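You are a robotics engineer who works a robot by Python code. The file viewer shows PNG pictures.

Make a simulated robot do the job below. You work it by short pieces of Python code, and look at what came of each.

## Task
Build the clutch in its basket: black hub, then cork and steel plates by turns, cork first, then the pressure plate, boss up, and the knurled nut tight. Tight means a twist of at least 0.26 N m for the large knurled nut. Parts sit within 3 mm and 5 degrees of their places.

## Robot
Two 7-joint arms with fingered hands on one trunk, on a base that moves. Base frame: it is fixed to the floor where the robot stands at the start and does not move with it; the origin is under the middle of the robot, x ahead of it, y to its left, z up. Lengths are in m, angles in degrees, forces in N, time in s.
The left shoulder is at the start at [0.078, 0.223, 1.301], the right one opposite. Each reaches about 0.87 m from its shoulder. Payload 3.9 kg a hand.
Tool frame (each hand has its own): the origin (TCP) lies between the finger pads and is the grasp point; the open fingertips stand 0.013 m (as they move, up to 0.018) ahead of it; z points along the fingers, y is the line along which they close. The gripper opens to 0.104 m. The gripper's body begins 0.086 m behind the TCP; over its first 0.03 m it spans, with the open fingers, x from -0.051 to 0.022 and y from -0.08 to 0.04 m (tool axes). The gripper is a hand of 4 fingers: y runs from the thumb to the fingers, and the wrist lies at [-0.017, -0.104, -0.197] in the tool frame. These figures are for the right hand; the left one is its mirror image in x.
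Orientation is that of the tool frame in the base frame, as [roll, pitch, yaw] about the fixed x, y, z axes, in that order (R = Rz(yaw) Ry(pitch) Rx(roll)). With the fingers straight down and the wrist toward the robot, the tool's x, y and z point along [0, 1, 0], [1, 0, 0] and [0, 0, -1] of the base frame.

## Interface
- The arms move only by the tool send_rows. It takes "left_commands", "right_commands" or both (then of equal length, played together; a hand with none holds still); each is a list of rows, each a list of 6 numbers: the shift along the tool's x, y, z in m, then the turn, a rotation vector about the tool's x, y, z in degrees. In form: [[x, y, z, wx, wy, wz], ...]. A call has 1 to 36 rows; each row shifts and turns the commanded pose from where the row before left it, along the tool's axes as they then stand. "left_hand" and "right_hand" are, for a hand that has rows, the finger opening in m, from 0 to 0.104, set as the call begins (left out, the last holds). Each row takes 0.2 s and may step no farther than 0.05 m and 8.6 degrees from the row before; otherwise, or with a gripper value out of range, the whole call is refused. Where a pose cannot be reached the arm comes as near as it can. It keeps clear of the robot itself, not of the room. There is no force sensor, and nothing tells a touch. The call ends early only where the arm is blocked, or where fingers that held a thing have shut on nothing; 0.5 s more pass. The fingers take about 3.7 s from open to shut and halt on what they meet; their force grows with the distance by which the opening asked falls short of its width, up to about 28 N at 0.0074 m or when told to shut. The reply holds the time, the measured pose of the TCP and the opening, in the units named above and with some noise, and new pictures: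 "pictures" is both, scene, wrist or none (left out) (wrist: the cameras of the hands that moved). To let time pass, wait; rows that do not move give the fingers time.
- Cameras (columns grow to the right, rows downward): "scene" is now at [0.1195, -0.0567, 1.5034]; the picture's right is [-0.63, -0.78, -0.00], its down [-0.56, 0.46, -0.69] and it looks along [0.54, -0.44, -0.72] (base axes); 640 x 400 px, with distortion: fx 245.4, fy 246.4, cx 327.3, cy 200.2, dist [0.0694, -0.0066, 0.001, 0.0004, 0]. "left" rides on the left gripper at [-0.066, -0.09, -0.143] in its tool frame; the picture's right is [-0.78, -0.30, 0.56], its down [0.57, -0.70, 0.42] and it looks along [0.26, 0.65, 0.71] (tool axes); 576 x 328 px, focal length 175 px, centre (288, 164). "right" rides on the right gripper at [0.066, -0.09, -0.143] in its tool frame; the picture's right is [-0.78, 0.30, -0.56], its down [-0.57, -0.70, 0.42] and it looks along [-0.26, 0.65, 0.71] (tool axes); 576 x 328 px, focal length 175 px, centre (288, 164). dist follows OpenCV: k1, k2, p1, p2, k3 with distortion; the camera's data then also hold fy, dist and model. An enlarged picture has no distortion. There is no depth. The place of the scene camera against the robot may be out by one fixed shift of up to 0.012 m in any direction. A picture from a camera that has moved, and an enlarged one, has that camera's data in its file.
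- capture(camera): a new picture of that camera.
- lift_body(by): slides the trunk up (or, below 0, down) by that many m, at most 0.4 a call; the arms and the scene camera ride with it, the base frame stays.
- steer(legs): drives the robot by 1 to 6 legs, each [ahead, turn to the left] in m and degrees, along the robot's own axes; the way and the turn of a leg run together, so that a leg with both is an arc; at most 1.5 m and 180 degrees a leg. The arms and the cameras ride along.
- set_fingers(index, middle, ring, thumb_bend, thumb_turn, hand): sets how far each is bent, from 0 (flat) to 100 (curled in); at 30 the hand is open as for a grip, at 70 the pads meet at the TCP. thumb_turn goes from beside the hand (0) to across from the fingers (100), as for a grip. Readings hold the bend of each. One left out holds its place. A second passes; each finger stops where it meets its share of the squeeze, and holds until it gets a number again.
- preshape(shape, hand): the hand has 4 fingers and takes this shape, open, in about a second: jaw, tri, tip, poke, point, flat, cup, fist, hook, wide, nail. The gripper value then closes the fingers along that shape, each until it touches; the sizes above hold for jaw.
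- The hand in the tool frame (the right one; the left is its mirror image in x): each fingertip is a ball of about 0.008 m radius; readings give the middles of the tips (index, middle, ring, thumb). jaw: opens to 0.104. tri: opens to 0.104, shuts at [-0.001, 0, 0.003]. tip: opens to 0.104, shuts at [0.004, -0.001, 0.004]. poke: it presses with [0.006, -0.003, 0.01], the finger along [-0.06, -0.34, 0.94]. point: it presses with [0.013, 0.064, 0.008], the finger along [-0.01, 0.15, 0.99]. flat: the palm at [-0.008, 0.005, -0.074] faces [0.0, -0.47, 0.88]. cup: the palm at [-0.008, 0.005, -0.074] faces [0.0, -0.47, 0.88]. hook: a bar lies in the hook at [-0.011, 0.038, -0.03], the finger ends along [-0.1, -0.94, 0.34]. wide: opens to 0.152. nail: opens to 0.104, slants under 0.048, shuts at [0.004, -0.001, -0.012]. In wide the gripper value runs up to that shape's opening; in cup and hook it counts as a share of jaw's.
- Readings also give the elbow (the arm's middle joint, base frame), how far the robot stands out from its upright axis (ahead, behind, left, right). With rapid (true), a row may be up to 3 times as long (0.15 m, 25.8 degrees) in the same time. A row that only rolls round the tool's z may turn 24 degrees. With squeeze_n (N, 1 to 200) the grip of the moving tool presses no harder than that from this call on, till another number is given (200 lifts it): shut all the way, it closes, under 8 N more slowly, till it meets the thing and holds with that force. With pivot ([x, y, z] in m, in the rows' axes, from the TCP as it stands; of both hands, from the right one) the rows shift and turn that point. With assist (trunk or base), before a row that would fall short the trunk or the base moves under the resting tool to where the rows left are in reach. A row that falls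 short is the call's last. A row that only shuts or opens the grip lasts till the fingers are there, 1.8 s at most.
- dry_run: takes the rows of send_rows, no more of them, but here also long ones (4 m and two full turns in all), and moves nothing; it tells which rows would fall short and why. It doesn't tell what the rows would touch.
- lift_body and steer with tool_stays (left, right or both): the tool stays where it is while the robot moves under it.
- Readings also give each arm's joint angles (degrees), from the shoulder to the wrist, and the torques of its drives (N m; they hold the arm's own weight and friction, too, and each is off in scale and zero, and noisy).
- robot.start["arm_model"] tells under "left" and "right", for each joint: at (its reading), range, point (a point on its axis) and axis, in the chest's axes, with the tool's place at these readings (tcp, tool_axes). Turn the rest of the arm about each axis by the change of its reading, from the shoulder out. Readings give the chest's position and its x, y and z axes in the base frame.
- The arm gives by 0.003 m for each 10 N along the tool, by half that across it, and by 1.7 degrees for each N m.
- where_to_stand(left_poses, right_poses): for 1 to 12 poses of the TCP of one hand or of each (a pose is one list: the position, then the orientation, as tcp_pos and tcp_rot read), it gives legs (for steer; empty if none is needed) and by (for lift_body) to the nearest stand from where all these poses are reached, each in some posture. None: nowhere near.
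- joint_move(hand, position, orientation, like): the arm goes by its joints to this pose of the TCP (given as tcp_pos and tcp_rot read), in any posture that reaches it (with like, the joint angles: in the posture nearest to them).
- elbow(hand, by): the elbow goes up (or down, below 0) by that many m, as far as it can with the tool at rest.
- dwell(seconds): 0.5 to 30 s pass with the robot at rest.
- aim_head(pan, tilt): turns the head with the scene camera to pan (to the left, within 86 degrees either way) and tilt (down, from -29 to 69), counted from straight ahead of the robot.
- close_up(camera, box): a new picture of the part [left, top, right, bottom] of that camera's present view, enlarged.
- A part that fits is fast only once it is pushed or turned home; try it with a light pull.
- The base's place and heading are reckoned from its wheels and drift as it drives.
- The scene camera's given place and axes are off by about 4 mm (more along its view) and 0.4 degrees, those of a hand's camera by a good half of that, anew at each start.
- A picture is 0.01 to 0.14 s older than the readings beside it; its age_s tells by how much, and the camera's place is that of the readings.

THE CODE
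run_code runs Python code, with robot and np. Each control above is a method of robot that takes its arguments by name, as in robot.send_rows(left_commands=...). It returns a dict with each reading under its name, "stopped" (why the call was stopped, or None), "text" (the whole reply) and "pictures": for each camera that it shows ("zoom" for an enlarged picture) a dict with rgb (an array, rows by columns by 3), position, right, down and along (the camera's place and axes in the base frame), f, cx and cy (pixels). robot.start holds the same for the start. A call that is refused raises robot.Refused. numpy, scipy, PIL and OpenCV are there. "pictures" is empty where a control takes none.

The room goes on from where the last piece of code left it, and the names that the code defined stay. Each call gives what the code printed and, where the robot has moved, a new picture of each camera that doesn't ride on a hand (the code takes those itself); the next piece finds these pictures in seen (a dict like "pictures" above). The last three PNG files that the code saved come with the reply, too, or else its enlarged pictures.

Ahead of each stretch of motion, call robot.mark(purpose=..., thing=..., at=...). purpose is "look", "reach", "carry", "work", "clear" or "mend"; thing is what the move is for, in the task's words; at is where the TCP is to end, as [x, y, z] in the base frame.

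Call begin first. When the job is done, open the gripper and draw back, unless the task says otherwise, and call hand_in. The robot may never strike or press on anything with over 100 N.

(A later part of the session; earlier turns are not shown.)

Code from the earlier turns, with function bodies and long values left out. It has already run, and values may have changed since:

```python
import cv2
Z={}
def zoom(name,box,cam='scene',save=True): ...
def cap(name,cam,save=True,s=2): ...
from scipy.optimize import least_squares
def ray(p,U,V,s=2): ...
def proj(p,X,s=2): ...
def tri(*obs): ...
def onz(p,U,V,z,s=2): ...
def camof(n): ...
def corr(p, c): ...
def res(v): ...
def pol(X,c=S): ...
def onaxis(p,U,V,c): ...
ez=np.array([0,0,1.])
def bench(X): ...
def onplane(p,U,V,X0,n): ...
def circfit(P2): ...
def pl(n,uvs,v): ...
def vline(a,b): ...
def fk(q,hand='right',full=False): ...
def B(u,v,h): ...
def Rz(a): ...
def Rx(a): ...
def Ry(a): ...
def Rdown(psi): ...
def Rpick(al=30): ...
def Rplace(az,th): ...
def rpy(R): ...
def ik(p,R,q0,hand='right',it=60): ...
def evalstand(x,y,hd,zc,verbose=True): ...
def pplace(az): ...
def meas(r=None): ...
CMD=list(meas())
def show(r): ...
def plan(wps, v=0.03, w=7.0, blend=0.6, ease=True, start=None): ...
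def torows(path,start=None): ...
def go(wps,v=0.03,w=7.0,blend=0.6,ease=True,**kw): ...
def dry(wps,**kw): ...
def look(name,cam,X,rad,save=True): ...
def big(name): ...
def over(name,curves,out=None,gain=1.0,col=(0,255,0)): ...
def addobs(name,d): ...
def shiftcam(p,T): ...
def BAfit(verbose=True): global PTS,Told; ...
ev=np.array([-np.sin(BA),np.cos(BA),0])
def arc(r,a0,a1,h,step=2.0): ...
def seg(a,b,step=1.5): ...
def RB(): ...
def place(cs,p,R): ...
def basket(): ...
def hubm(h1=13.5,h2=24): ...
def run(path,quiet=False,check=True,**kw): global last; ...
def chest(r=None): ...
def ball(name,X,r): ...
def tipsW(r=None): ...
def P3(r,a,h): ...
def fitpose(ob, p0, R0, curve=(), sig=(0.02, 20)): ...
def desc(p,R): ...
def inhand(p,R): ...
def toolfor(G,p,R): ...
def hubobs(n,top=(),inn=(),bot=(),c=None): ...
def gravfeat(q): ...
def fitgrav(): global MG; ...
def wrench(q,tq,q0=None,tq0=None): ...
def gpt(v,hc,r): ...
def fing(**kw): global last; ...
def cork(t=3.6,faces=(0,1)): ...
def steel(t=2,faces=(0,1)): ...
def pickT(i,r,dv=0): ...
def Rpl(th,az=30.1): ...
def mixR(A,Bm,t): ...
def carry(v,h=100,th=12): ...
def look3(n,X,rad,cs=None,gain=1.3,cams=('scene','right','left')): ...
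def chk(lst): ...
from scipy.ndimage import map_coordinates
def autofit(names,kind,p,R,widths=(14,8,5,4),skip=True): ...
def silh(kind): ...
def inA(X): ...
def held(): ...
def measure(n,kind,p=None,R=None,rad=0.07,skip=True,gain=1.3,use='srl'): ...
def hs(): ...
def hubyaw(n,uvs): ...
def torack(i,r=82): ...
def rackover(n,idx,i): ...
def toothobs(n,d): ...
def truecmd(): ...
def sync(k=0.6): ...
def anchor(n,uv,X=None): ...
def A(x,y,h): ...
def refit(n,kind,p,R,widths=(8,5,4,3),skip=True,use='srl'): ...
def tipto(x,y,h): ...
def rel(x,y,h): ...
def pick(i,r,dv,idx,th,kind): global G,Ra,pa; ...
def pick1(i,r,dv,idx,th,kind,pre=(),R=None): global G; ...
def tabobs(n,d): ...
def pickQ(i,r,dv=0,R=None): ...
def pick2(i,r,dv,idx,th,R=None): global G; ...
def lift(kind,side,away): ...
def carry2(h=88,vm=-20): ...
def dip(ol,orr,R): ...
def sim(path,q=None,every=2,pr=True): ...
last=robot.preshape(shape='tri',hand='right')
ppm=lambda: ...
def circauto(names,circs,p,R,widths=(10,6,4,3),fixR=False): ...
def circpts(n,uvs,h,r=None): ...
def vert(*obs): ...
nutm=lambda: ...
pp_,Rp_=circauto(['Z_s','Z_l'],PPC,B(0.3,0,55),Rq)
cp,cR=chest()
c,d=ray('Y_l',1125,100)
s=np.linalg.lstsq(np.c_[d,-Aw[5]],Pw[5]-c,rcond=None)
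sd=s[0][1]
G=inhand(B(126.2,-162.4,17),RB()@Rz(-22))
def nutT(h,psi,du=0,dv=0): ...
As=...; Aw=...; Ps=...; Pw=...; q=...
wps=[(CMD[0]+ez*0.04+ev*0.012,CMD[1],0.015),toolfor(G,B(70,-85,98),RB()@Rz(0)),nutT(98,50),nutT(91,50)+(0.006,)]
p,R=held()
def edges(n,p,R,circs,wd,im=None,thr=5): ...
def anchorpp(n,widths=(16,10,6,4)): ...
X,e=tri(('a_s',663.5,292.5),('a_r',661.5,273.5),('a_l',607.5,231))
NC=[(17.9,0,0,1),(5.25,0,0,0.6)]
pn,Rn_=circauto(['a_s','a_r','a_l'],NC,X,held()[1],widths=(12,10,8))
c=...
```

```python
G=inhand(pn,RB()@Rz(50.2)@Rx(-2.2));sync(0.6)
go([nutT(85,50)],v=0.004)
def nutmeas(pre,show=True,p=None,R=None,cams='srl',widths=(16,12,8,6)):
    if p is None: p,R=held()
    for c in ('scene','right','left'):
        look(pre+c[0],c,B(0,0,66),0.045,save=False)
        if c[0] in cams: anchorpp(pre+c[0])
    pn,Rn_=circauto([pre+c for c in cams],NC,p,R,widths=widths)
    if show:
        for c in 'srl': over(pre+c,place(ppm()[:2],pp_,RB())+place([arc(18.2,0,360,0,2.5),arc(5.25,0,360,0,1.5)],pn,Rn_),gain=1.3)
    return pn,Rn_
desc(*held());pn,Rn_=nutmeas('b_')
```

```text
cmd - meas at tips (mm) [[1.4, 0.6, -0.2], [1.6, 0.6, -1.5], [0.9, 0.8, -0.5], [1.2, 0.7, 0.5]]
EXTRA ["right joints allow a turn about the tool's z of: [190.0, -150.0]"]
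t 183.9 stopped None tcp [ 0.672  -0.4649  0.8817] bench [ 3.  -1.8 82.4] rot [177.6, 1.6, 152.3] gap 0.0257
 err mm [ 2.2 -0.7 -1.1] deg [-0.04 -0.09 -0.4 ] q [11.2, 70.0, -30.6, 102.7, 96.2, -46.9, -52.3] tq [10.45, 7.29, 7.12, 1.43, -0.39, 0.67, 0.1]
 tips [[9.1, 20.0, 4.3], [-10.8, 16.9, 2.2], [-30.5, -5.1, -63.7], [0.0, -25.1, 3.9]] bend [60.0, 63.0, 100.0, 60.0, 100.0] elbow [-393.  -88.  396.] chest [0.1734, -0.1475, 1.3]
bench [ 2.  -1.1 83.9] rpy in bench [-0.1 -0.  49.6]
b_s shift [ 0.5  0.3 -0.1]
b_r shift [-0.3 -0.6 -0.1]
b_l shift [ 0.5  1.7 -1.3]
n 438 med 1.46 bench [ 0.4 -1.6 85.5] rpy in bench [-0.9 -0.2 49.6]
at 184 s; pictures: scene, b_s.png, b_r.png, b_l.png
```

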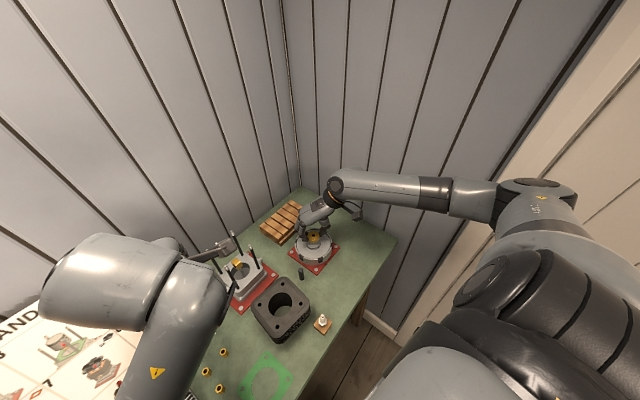

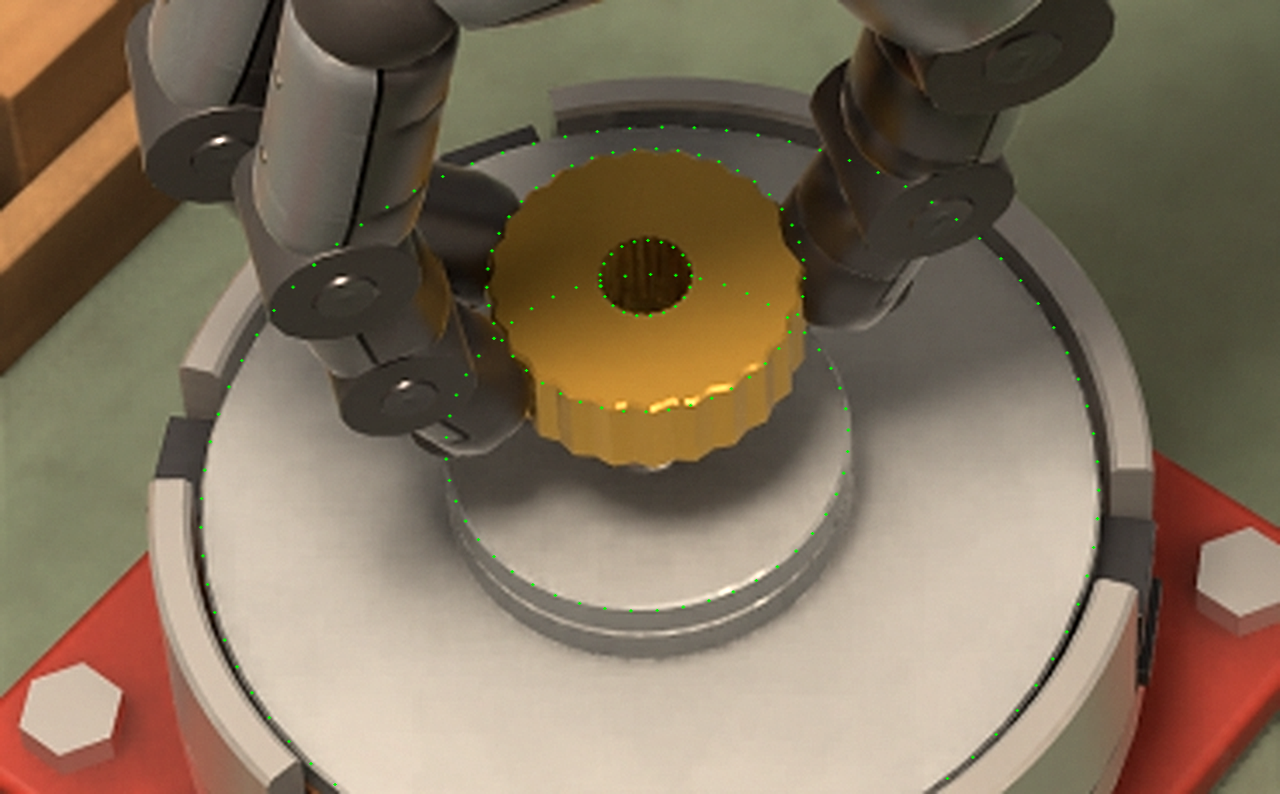

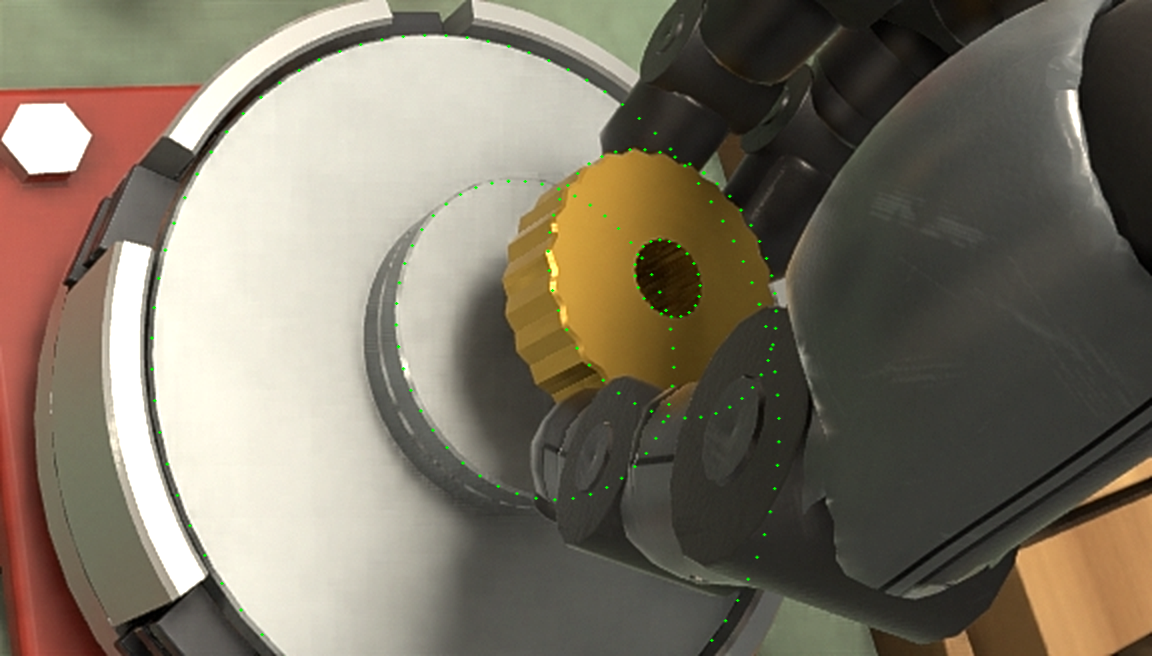

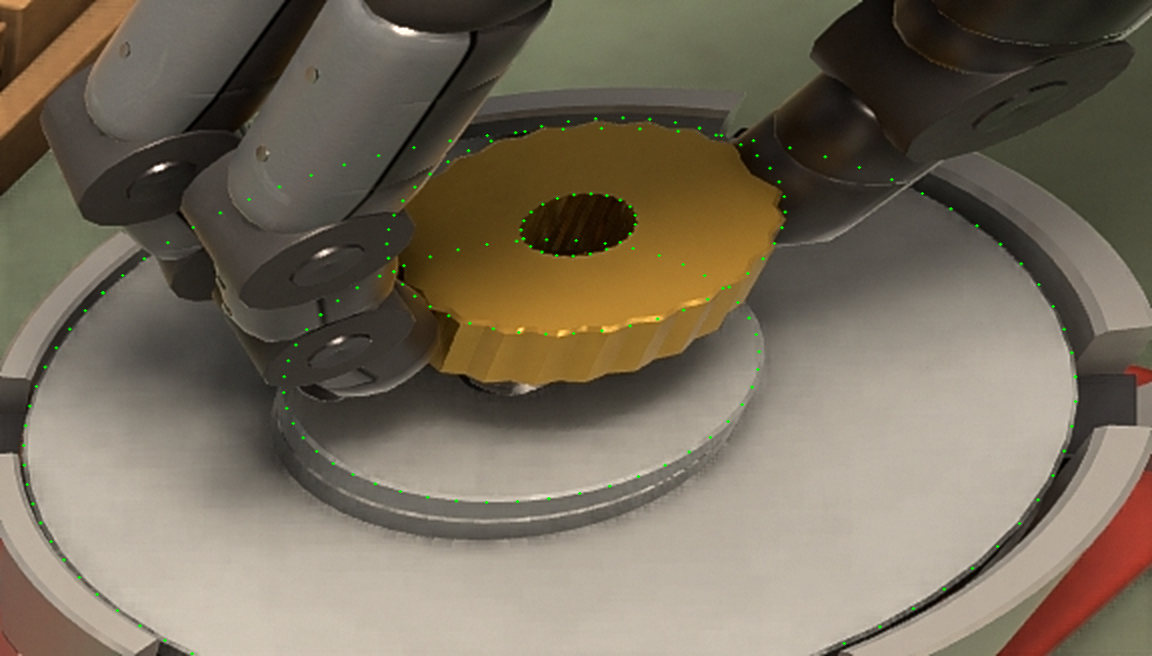

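```python
G=inhand(pn,RB()@Rz(49.6)@Rx(-0.4));sync(0.6)
q0,tq0=last['right_joint angles'],last['right_joint torques']
go([nutT(84,50),nutT(78.5,50)],v=0.002)
print(wrench(last['right_joint angles'],last['right_joint torques'],q0,tq0))
desc(*held());pn,Rn_=nutmeas('b_')
```

```text
cmd - meas at tips (mm) [[-1.6, 0.7, 1.0], [-1.6, 0.9, -0.3], [-1.9, 1.0, 0.9], [-1.7, 0.8, 1.5]]
EXTRA ["right joints allow a turn about the tool's z of: [200.0, -150.0]"]
t 185.3 stopped None tcp [ 0.671  -0.4633  0.8755] bench [ 2.3  0.  76.2] rot [177.5, 1.0, 152.7] gap 0.0256
 err mm [-0.2  0.1  0.9] deg [0.18 0.13 0.  ] q [11.5, 68.9, -31.0, 101.5, 96.5, -47.3, -53.5] tq [10.67, 7.52, 6.76, 1.87, -0.27, 0.49, 0.11]
 tips [[9.1, 20.0, 4.3], [-10.7, 18.3, 4.0], [-30.5, -5.1, -63.7], [0.0, -25.1, 3.9]] bend [60.0, 63.0, 100.0, 60.0, 100.0] elbow [-392.  -83.  390.] chest [0.1738, -0.1474, 1.3001]
(array([ 1.1247, -0.5967, -1.1578]), array([0.114 , 0.0165, 0.0184]))
bench [-0.2  0.1 79.4] rpy in bench [ 0.2 -0.1 50. ]
b_s shift [ 0.3  0.3 -0.2]
b_r shift [-0.8 -0.3 -0.5]
b_l shift [ 0.3  1.7 -1.3]
n 434 med 1.36 bench [-0.1  0.2 78.1] rpy in bench [-0.2  0.3 50. ]
at 185 s; pictures: scene, b_s.png, b_r.png, b_l.png
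```

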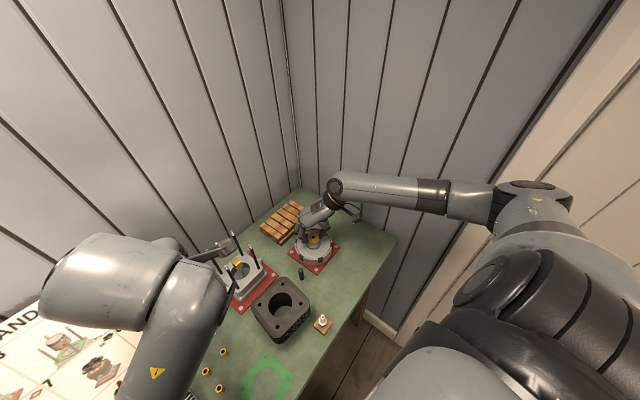

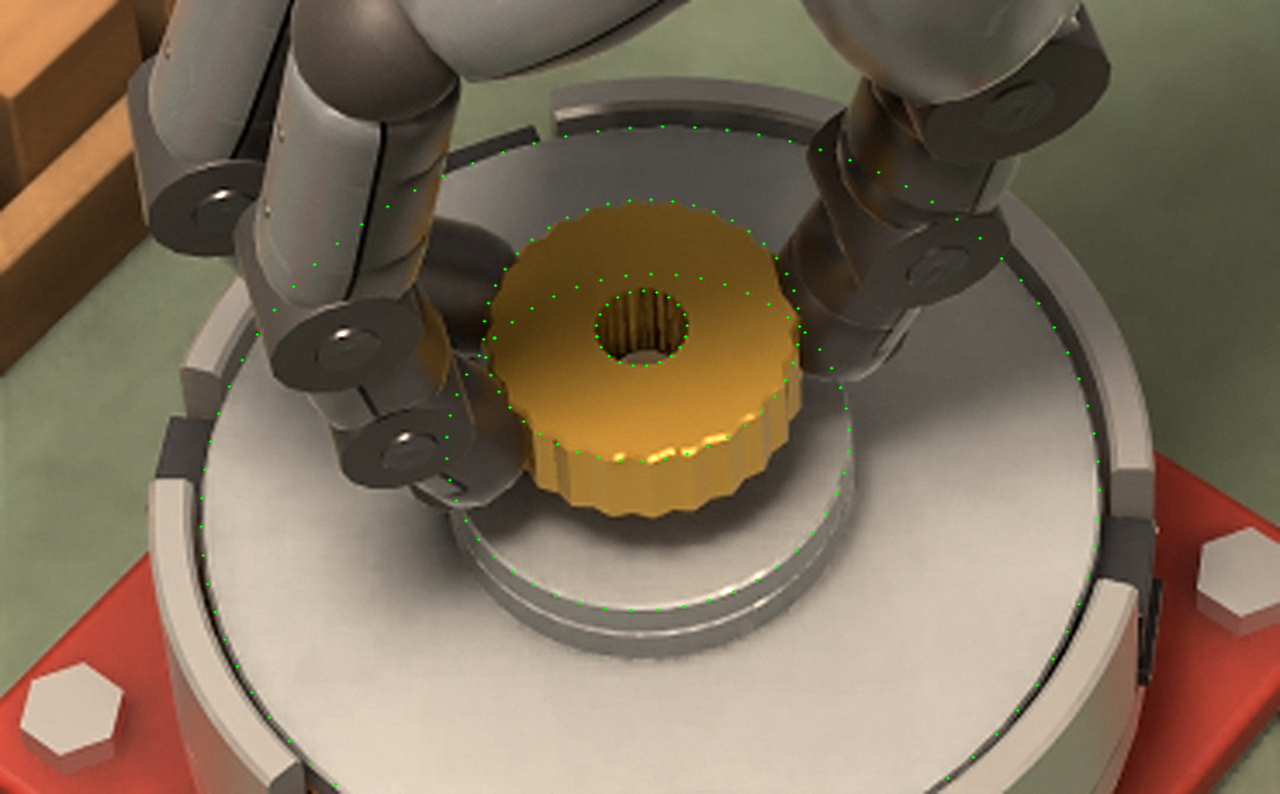

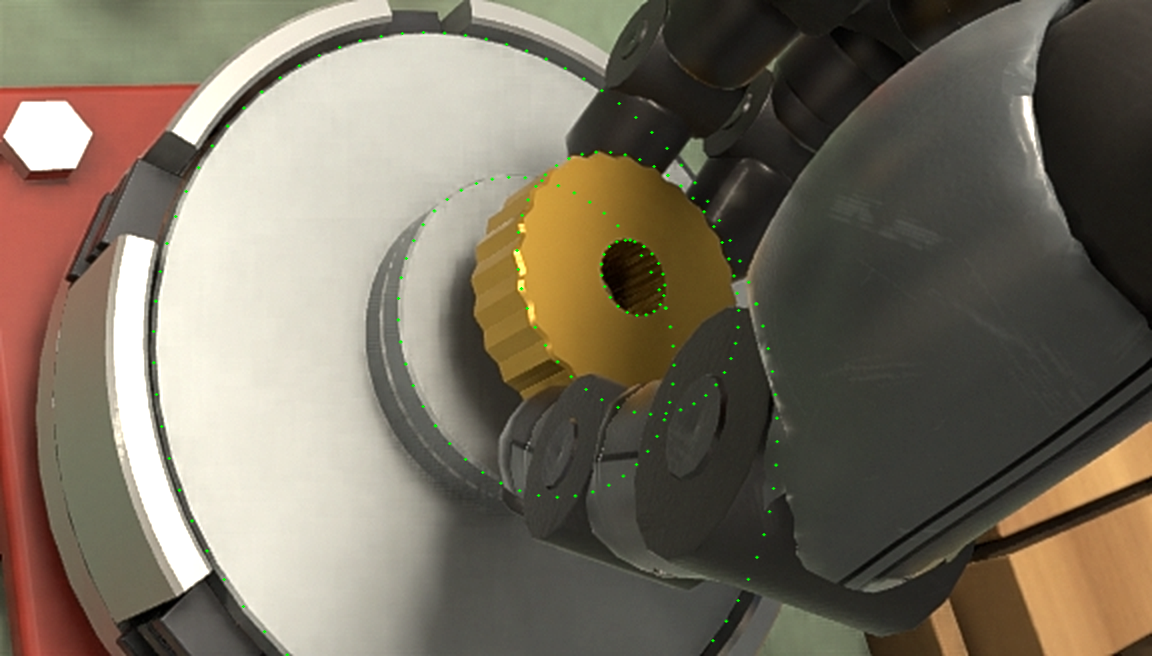

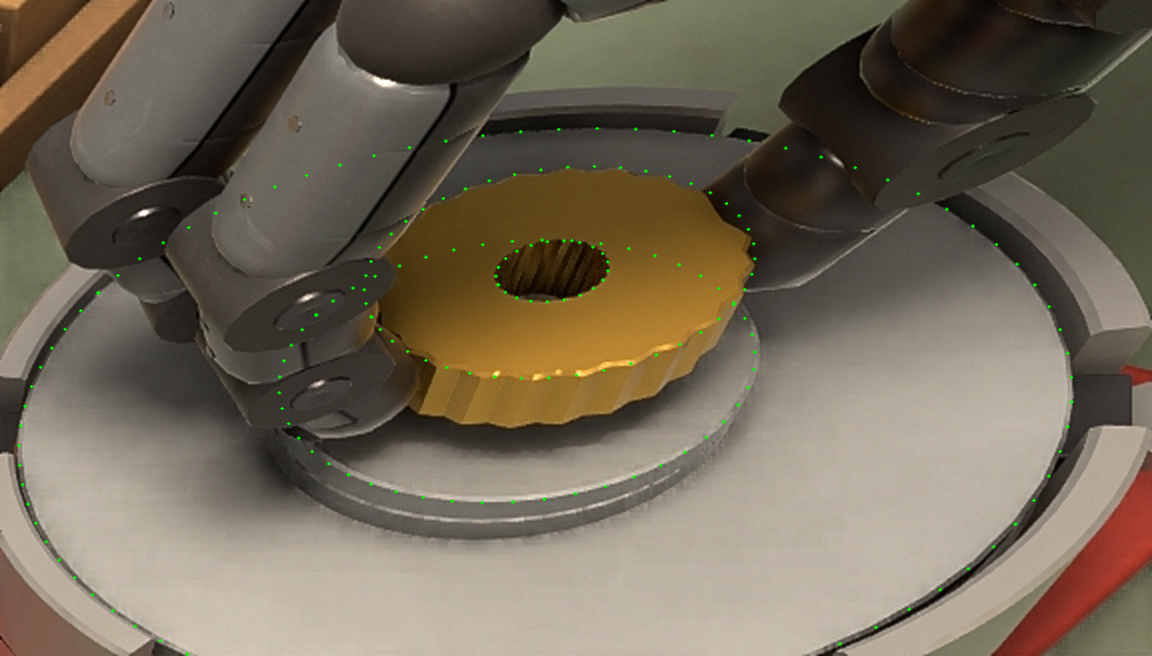

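```python
q0,tq0=last['right_joint angles'],last['right_joint torques']
go([(CMD[0]-ez*0.0045,CMD[1])],v=0.002)
print(wrench(last['right_joint angles'],last['right_joint torques'],q0,tq0));truecmd()
desc(*held());pn,Rn_=nutmeas('b_')
```

```text
EXTRA ["right joints allow a turn about the tool's z of: [200.0, -150.0]"]
t 186.4 stopped None tcp [ 0.6711 -0.4629  0.8742] bench [ 2.5  0.4 74.9] rot [177.5, 1.3, 152.8] gap 0.0255
 err mm [-0.1  0.5  4.1] deg [ 0.04 -0.13  0.1 ] q [11.5, 68.6, -31.1, 101.3, 96.2, -47.2, -53.6] tq [7.92, 6.04, 4.0, 1.06, -0.18, -0.04, 0.02]
 tips [[9.1, 20.0, 4.3], [-11.1, 17.4, 3.0], [-30.5, -5.1, -63.7], [-0.9, -26.0, 2.6]] bend [60.0, 63.0, 100.0, 60.0, 100.0] elbow [-393.  -84.  388.] chest [0.1723, -0.1462, 1.3]
(array([-1.1947, -0.1427,  7.4609]), array([-0.3507, -0.2196, -0.3253]))
cmd - meas at tips (mm) [[-0.4, -0.2, -3.6], [-0.7, -0.4, -4.1], [-0.5, 0.0, -4.0], [0.0, 0.6, -4.4]]
bench [-0.1  0.5 78. ] rpy in bench [-0.1 -0.1 50.1]
b_s shift [ 0.5  0.3 -0.1]
b_r shift [-0.6  0.2 -0.5]
b_l shift [ 1.3  1.7 -1.4]
n 440 med 1.36 bench [ 0.1  0.2 77.9] rpy in bench [-0.4  0.1 50.1]
at 186 s; pictures: scene, b_s.png, b_r.png, b_l.png
```

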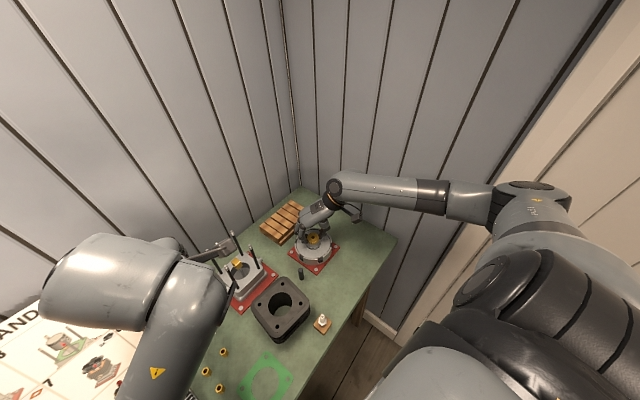

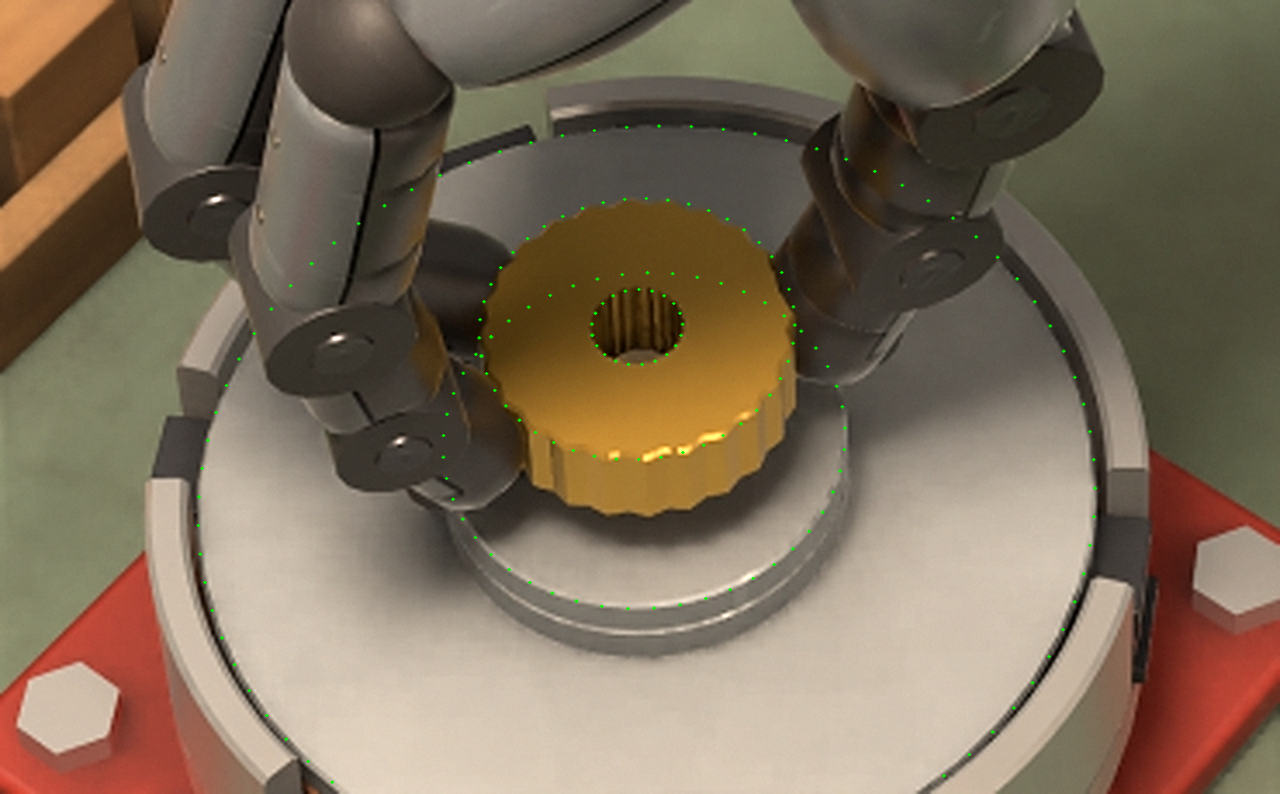

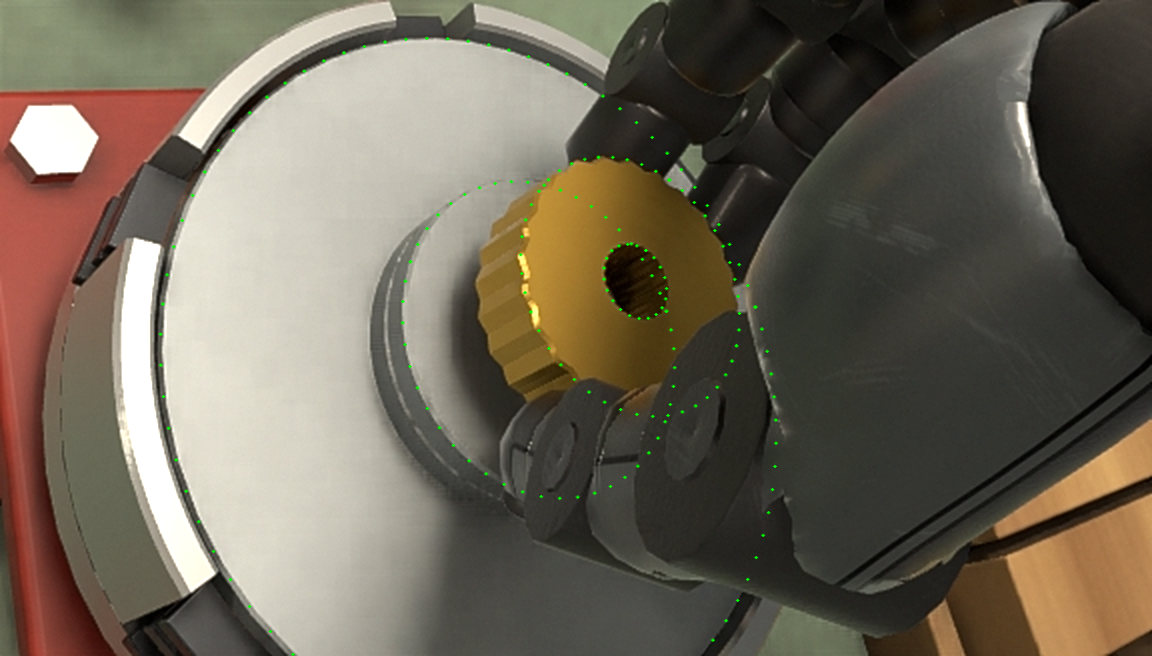

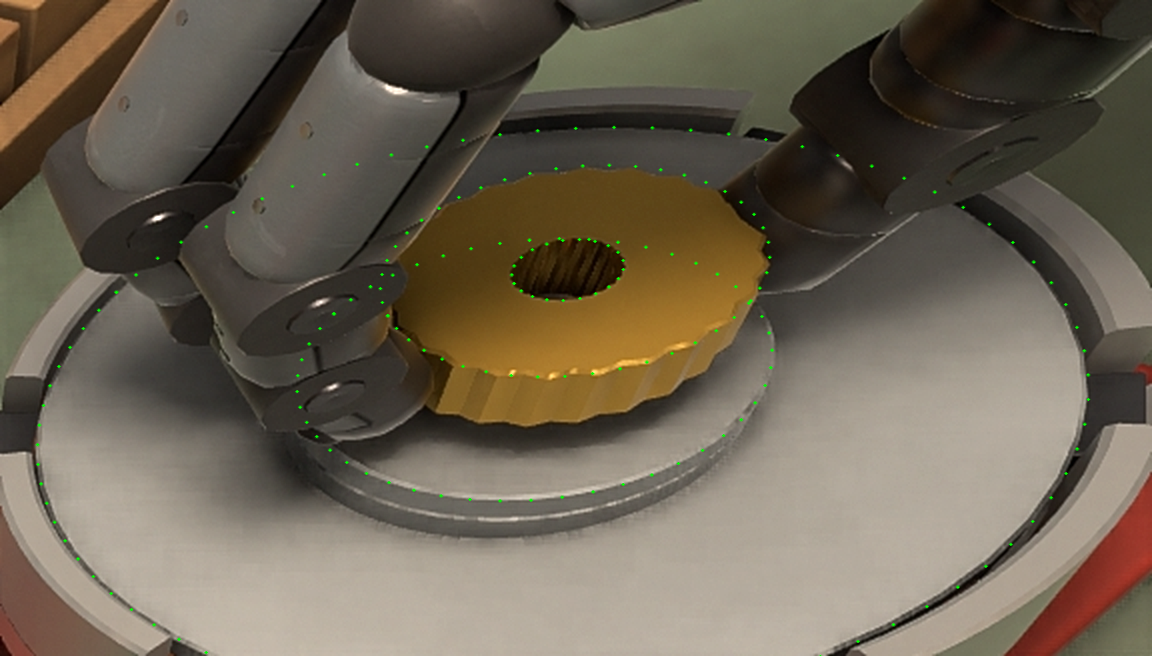

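```python
G=inhand(B(0.1,0.2,77.9),RB()@Rz(50.1));print(G[0]*1000)
def turn(ang,dz=0,step=7.5,ctr=None,start=None):
    p0,R0=start or CMD;c=p0+R0@(G[0] if ctr is None else ctr)
    n=int(np.ceil(abs(ang)/step))+1
    w=np.ones(n);w[0]=w[-1]=0.5;s=np.cumsum(w)/w.sum()
    return [(c+Rz(ang*t)@(p0-c)+ez*dz*t/1000,Rz(ang*t)@R0) for t in s]
robot.mark(purpose='work',thing='knurled nut',at=list(map(float,CMD[0])))
path=turn(-135,-0.7,start=(CMD[0]+ez*0.0012,CMD[1]))
run(path)
truecmd()
desc(*held());pn,Rn_=nutmeas('c_',p=B(0,0,77),R=RB())
```

```text
[ 1.6645 -1.5589 -3.1398]
EXTRA ["right joints allow a turn about the tool's z of: [60.0, -290.0]"]
t 190.6 stopped None tcp [ 0.6661 -0.4658  0.875 ] bench [-3.  -1.3 75.7] rot [177.9, 1.3, 17.8] gap 0.0243
 err mm [-1.7  0.4  4.4] deg [0.25 0.19 0.09] q [3.8, 17.6, -21.4, 99.0, -21.4, -99.2, 90.3] tq [9.39, -0.14, 1.26, 3.71, -0.77, 0.48, 0.13]
 tips [[9.1, 20.0, 4.3], [-10.9, 17.1, 4.4], [-30.5, -5.1, -63.7], [0.1, -25.1, 3.5]] bend [60.0, 63.0, 100.0, 60.0, 100.0] elbow [-368.  101.  222.] chest [0.1724, -0.1463, 1.3]
cmd - meas at tips (mm) [[1.7, -0.1, -3.2], [1.8, -0.1, -3.3], [2.2, 0.1, -3.1], [1.4, -0.2, -3.4]]
bench [-1.4  0.5 78.7] rpy in bench [  0.    0.4 -84.9]
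c_s shift [ 0.1  0.4 -0.2]
c_r shift [ 1.5  0.  -1. ]
c_l shift [ 0.4 -0.6  0.4]
n 215 med 1.22 bench [-0.2  0.  77.6] rpy in bench [ 0.9 -0.2 -0. ]
at 191 s; pictures: scene, c_s.png, c_r.png, c_l.png
```

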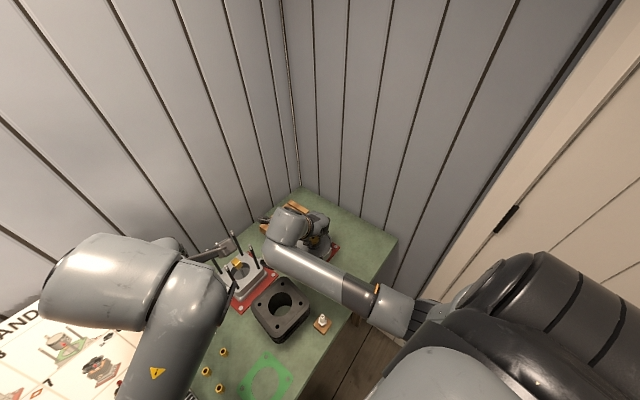

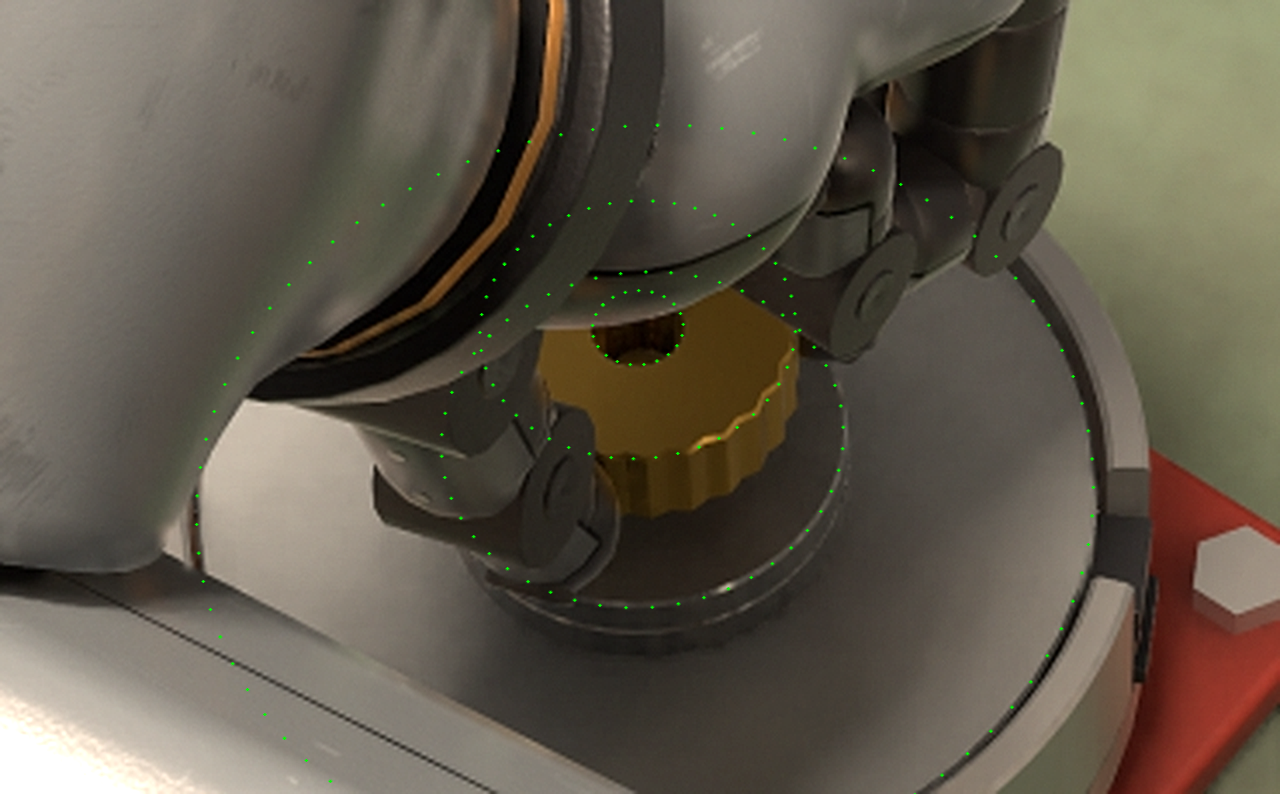

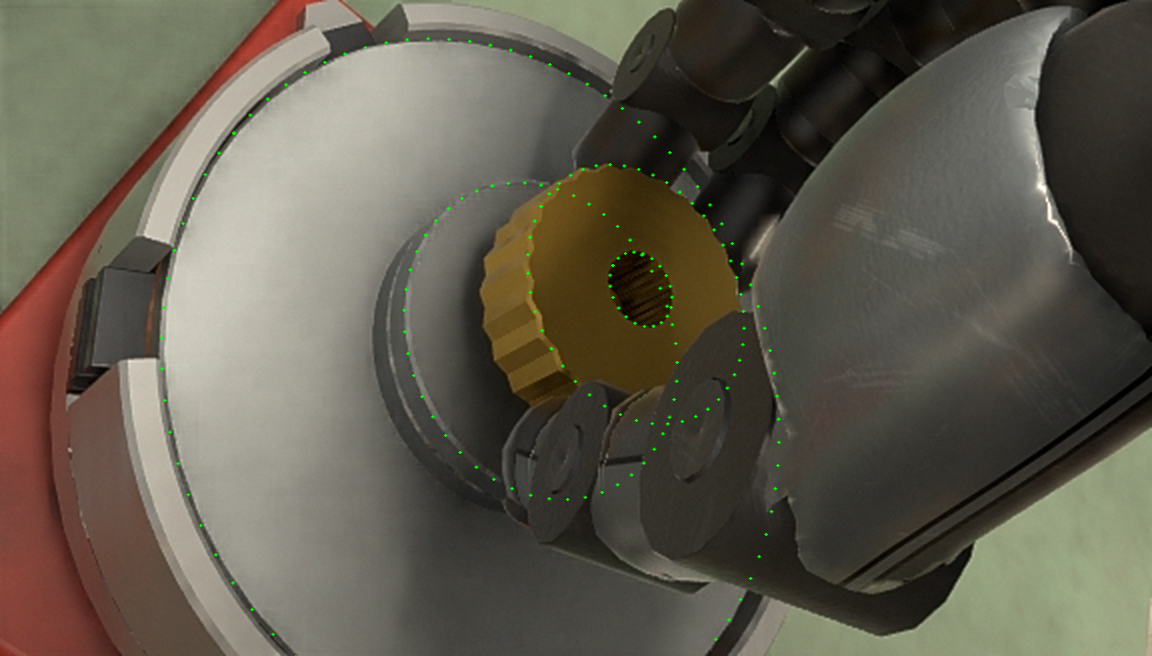

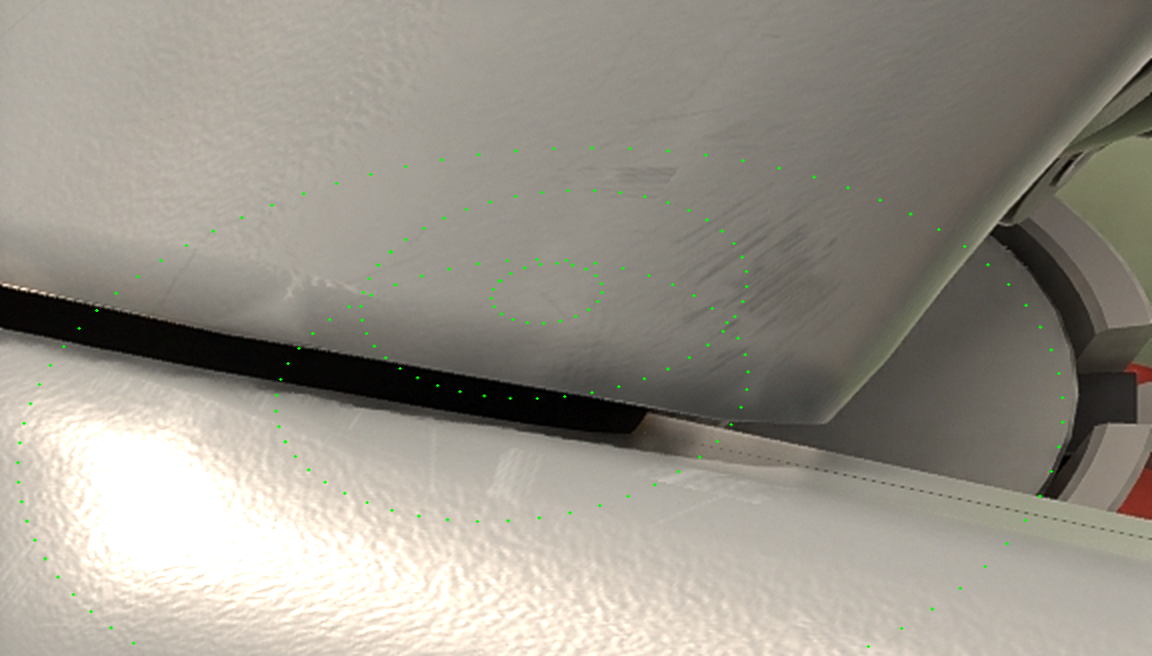

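```python
cp,cR=chest();q=np.array(last['right_joint angles'])
for psi in list(range(-85,200,15)):
    p,R=B(0,0,75),Rdown(psi);q,e,Ps=ik(cR.T@(p-cp),cR.T@R,q,it=12);_,_,Ps,As=fk(q,'right',True);Pw=Ps@cR.T+cp;Aw=As@cR.T
    if psi>40: print(psi,q.round(0),round(e*1000,1),'elb',bench(Pw[3]).round(0),'J5',bench(Pw[4]).round(0),'J6',bench(Pw[5]).round(0),'disc',bench(Pw[5]+sd*Aw[5]).round(0),'cap',bench(Pw[5]+0.06*Aw[5]).round(0))
def rollpath(p,psi0,psi1,step):
    # first row small (may carry a shift), then pure rolls, easing out
    sg=np.sign(psi1-psi0);tot=abs(psi1-psi0);first=7.0;lastw=min(7.0,step)
    n=int(np.ceil((tot-first-lastw)/step));a=np.cumsum([first]+[(tot-first-lastw)/n]*n+[lastw])
    return [(p,Rdown(psi0+sg*t)) for t in a]
path=rollpath(B(0,0,75.5),-85,155,19)
print(len(path),robot.dry_run(right_commands=torows(path))['text'])
print(np.round(torows(path)[:3],5))
path2=rollpath(B(0,0,74.5),155,-85,14)
print(len(path2),robot.dry_run(right_commands=torows(path+path2))['text'])
```

```text
50 [  9.  63. -25. 101.  89. -54. -51.] 0.0 elb [-393.  -72.  367.] J5 [-285.  -78.  336.] J6 [-54. -91. 272.] disc [-63.  -9. 315.] cap [ -49. -144.  244.]
65 [ 15.  61. -26.  94.  95. -65. -67.] 0.0 elb [-368.  -69.  362.] J5 [-259.  -81.  335.] J6 [ -29. -102.  272.] disc [-32. -25. 323.] cap [ -27. -152.  238.]
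80 [ 21.  59. -30.  88.  99. -75. -81.] 0.0 elb [-340.  -65.  363.] J5 [-231.  -80.  336.] J6 [  -2. -106.  272.] disc [ -3. -31. 327.] cap [  -1. -154.  236.]
95 [ 28.  57. -36.  82. 101. -83. -94.] 0.0 elb [-310.  -62.  370.] J5 [-202.  -77.  342.] J6 [  26. -103.  272.] disc [ 26. -28. 327.] cap [  26. -151.  236.]
110 [  36.   56.  -44.   77.  103.  -89. -107.] 0.0 elb [-281.  -58.  383.] J5 [-174.  -72.  351.] J6 [ 52. -93. 272.] disc [ 52. -17. 325.] cap [  51. -142.  237.]
125 [  43.   56.  -54.   74.  105.  -93. -118.] 0.0 elb [-255.  -52.  397.] J5 [-148.  -62.  361.] J6 [ 74. -76. 272.] disc [ 73.   3. 321.] cap [  75. -127.  240.]
140 [  50.   54.  -64.   72.  105.  -96. -130.] 0.0 elb [-233.  -46.  412.] J5 [-127.  -50.  371.] J6 [ 91. -54. 272.] disc [ 86.  28. 314.] cap [  94. -107.  244.]
155 [  56.   53.  -73.   73.  104.  -97. -141.] 0.0 elb [-215.  -39.  425.] J5 [-112.  -37.  380.] J6 [102. -29. 272.] disc [ 90.  56. 307.] cap [110. -84. 249.]
170 [  60.   53.  -81.   75.  102.  -97. -151.] 0.0 elb [-204.  -35.  437.] J5 [-103.  -25.  388.] J6 [106.  -2. 272.] disc [ 84.  85. 299.] cap [120. -57. 254.]
185 [  64.   53.  -88.   80.   98.  -96. -160.] 0.0 elb [-196.  -33.  449.] J5 [-99. -14. 395.] J6 [103.  26. 272.] disc [ 69. 110. 291.] cap [124. -29. 259.]
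14 every row is in reach
right fingertips at the last pose, as now bent (base frame): [[0.647, -0.468, 0.872], [0.654, -0.449, 0.872], [0.68, -0.435, 0.94], [0.693, -0.469, 0.872]]
[[  0.0015  -0.0018  -0.0043   2.3223   1.3463  -7.0436]
 [  0.       0.       0.       0.       0.     -18.8333]
 [  0.       0.       0.       0.       0.     -18.8333]]
19 every row is in reach
right fingertips at the last pose, as now bent (base frame): [[0.683, -0.48, 0.87], [0.663, -0.483, 0.871], [0.639, -0.468, 0.939], [0.661, -0.44, 0.872]]
at 191 s; pictures: scene
```

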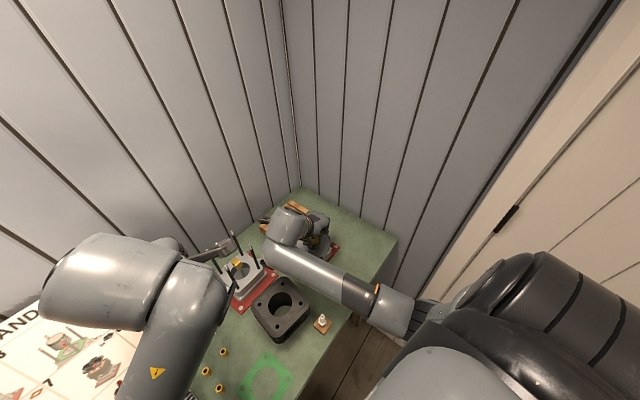

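```python
sync(1.0)
path=[tuple(CMD)]+rollpath(B(0,0,75.5),-85,155,18)
run(path,right_hand=0.048)
truecmd()
pn,Rn_=nutmeas('c_',p=B(0,0,77.5),R=RB())
print('nut in tool',(inhand(pn,Rn_)[0]*1000).round(1))
```

```text
cmd - meas at tips (mm) [[1.7, -0.1, -3.2], [1.8, -0.1, -3.3], [2.2, 0.1, -3.1], [1.4, -0.2, -3.4]]
EXTRA ["right joints allow a turn about the tool's z of: [300.0, -50.0]"]
t 195.3 stopped None tcp [ 0.6684 -0.4629  0.875 ] bench [-0.1  1.  75.7] rot [-180.0, -0.2, -102.2] gap 0.0476
 err mm [-0.3  0.9  0.2] deg [-0.2   0.04  0.03] q [44.2, 48.7, -53.4, 73.3, 90.6, -106.3, -138.8] tq [15.92, 5.04, 5.51, 1.05, -0.44, -0.56, 0.07]
 tips [[9.8, 32.7, 4.3], [-11.2, 31.6, 4.4], [-29.5, -7.1, -53.3], [0.1, -32.9, 3.1]] bend [51.0, 52.0, 95.0, 52.0, 100.0] elbow [-235.  -35.  379.] chest [0.1729, -0.1466, 1.3001]
cmd - meas at tips (mm) [[0.9, -1.3, -0.3], [-0.2, -1.0, -0.3], [0.1, -0.6, 0.0], [0.2, -0.9, -0.7]]
c_s shift [0.7 0.1 0. ]
c_r shift [ 0.3 -1.9 -1.3]
c_l shift [ 0.5  2.1 -1.6]
n 253 med 1.51 bench [-0.2 -0.4 77.6] rpy in bench [-2.1 -1.7  0. ]
nut in tool [ 1.3 -0.5 -1.9]
at 195 s; pictures: scene, c_s.png, c_r.png, c_l.png
```

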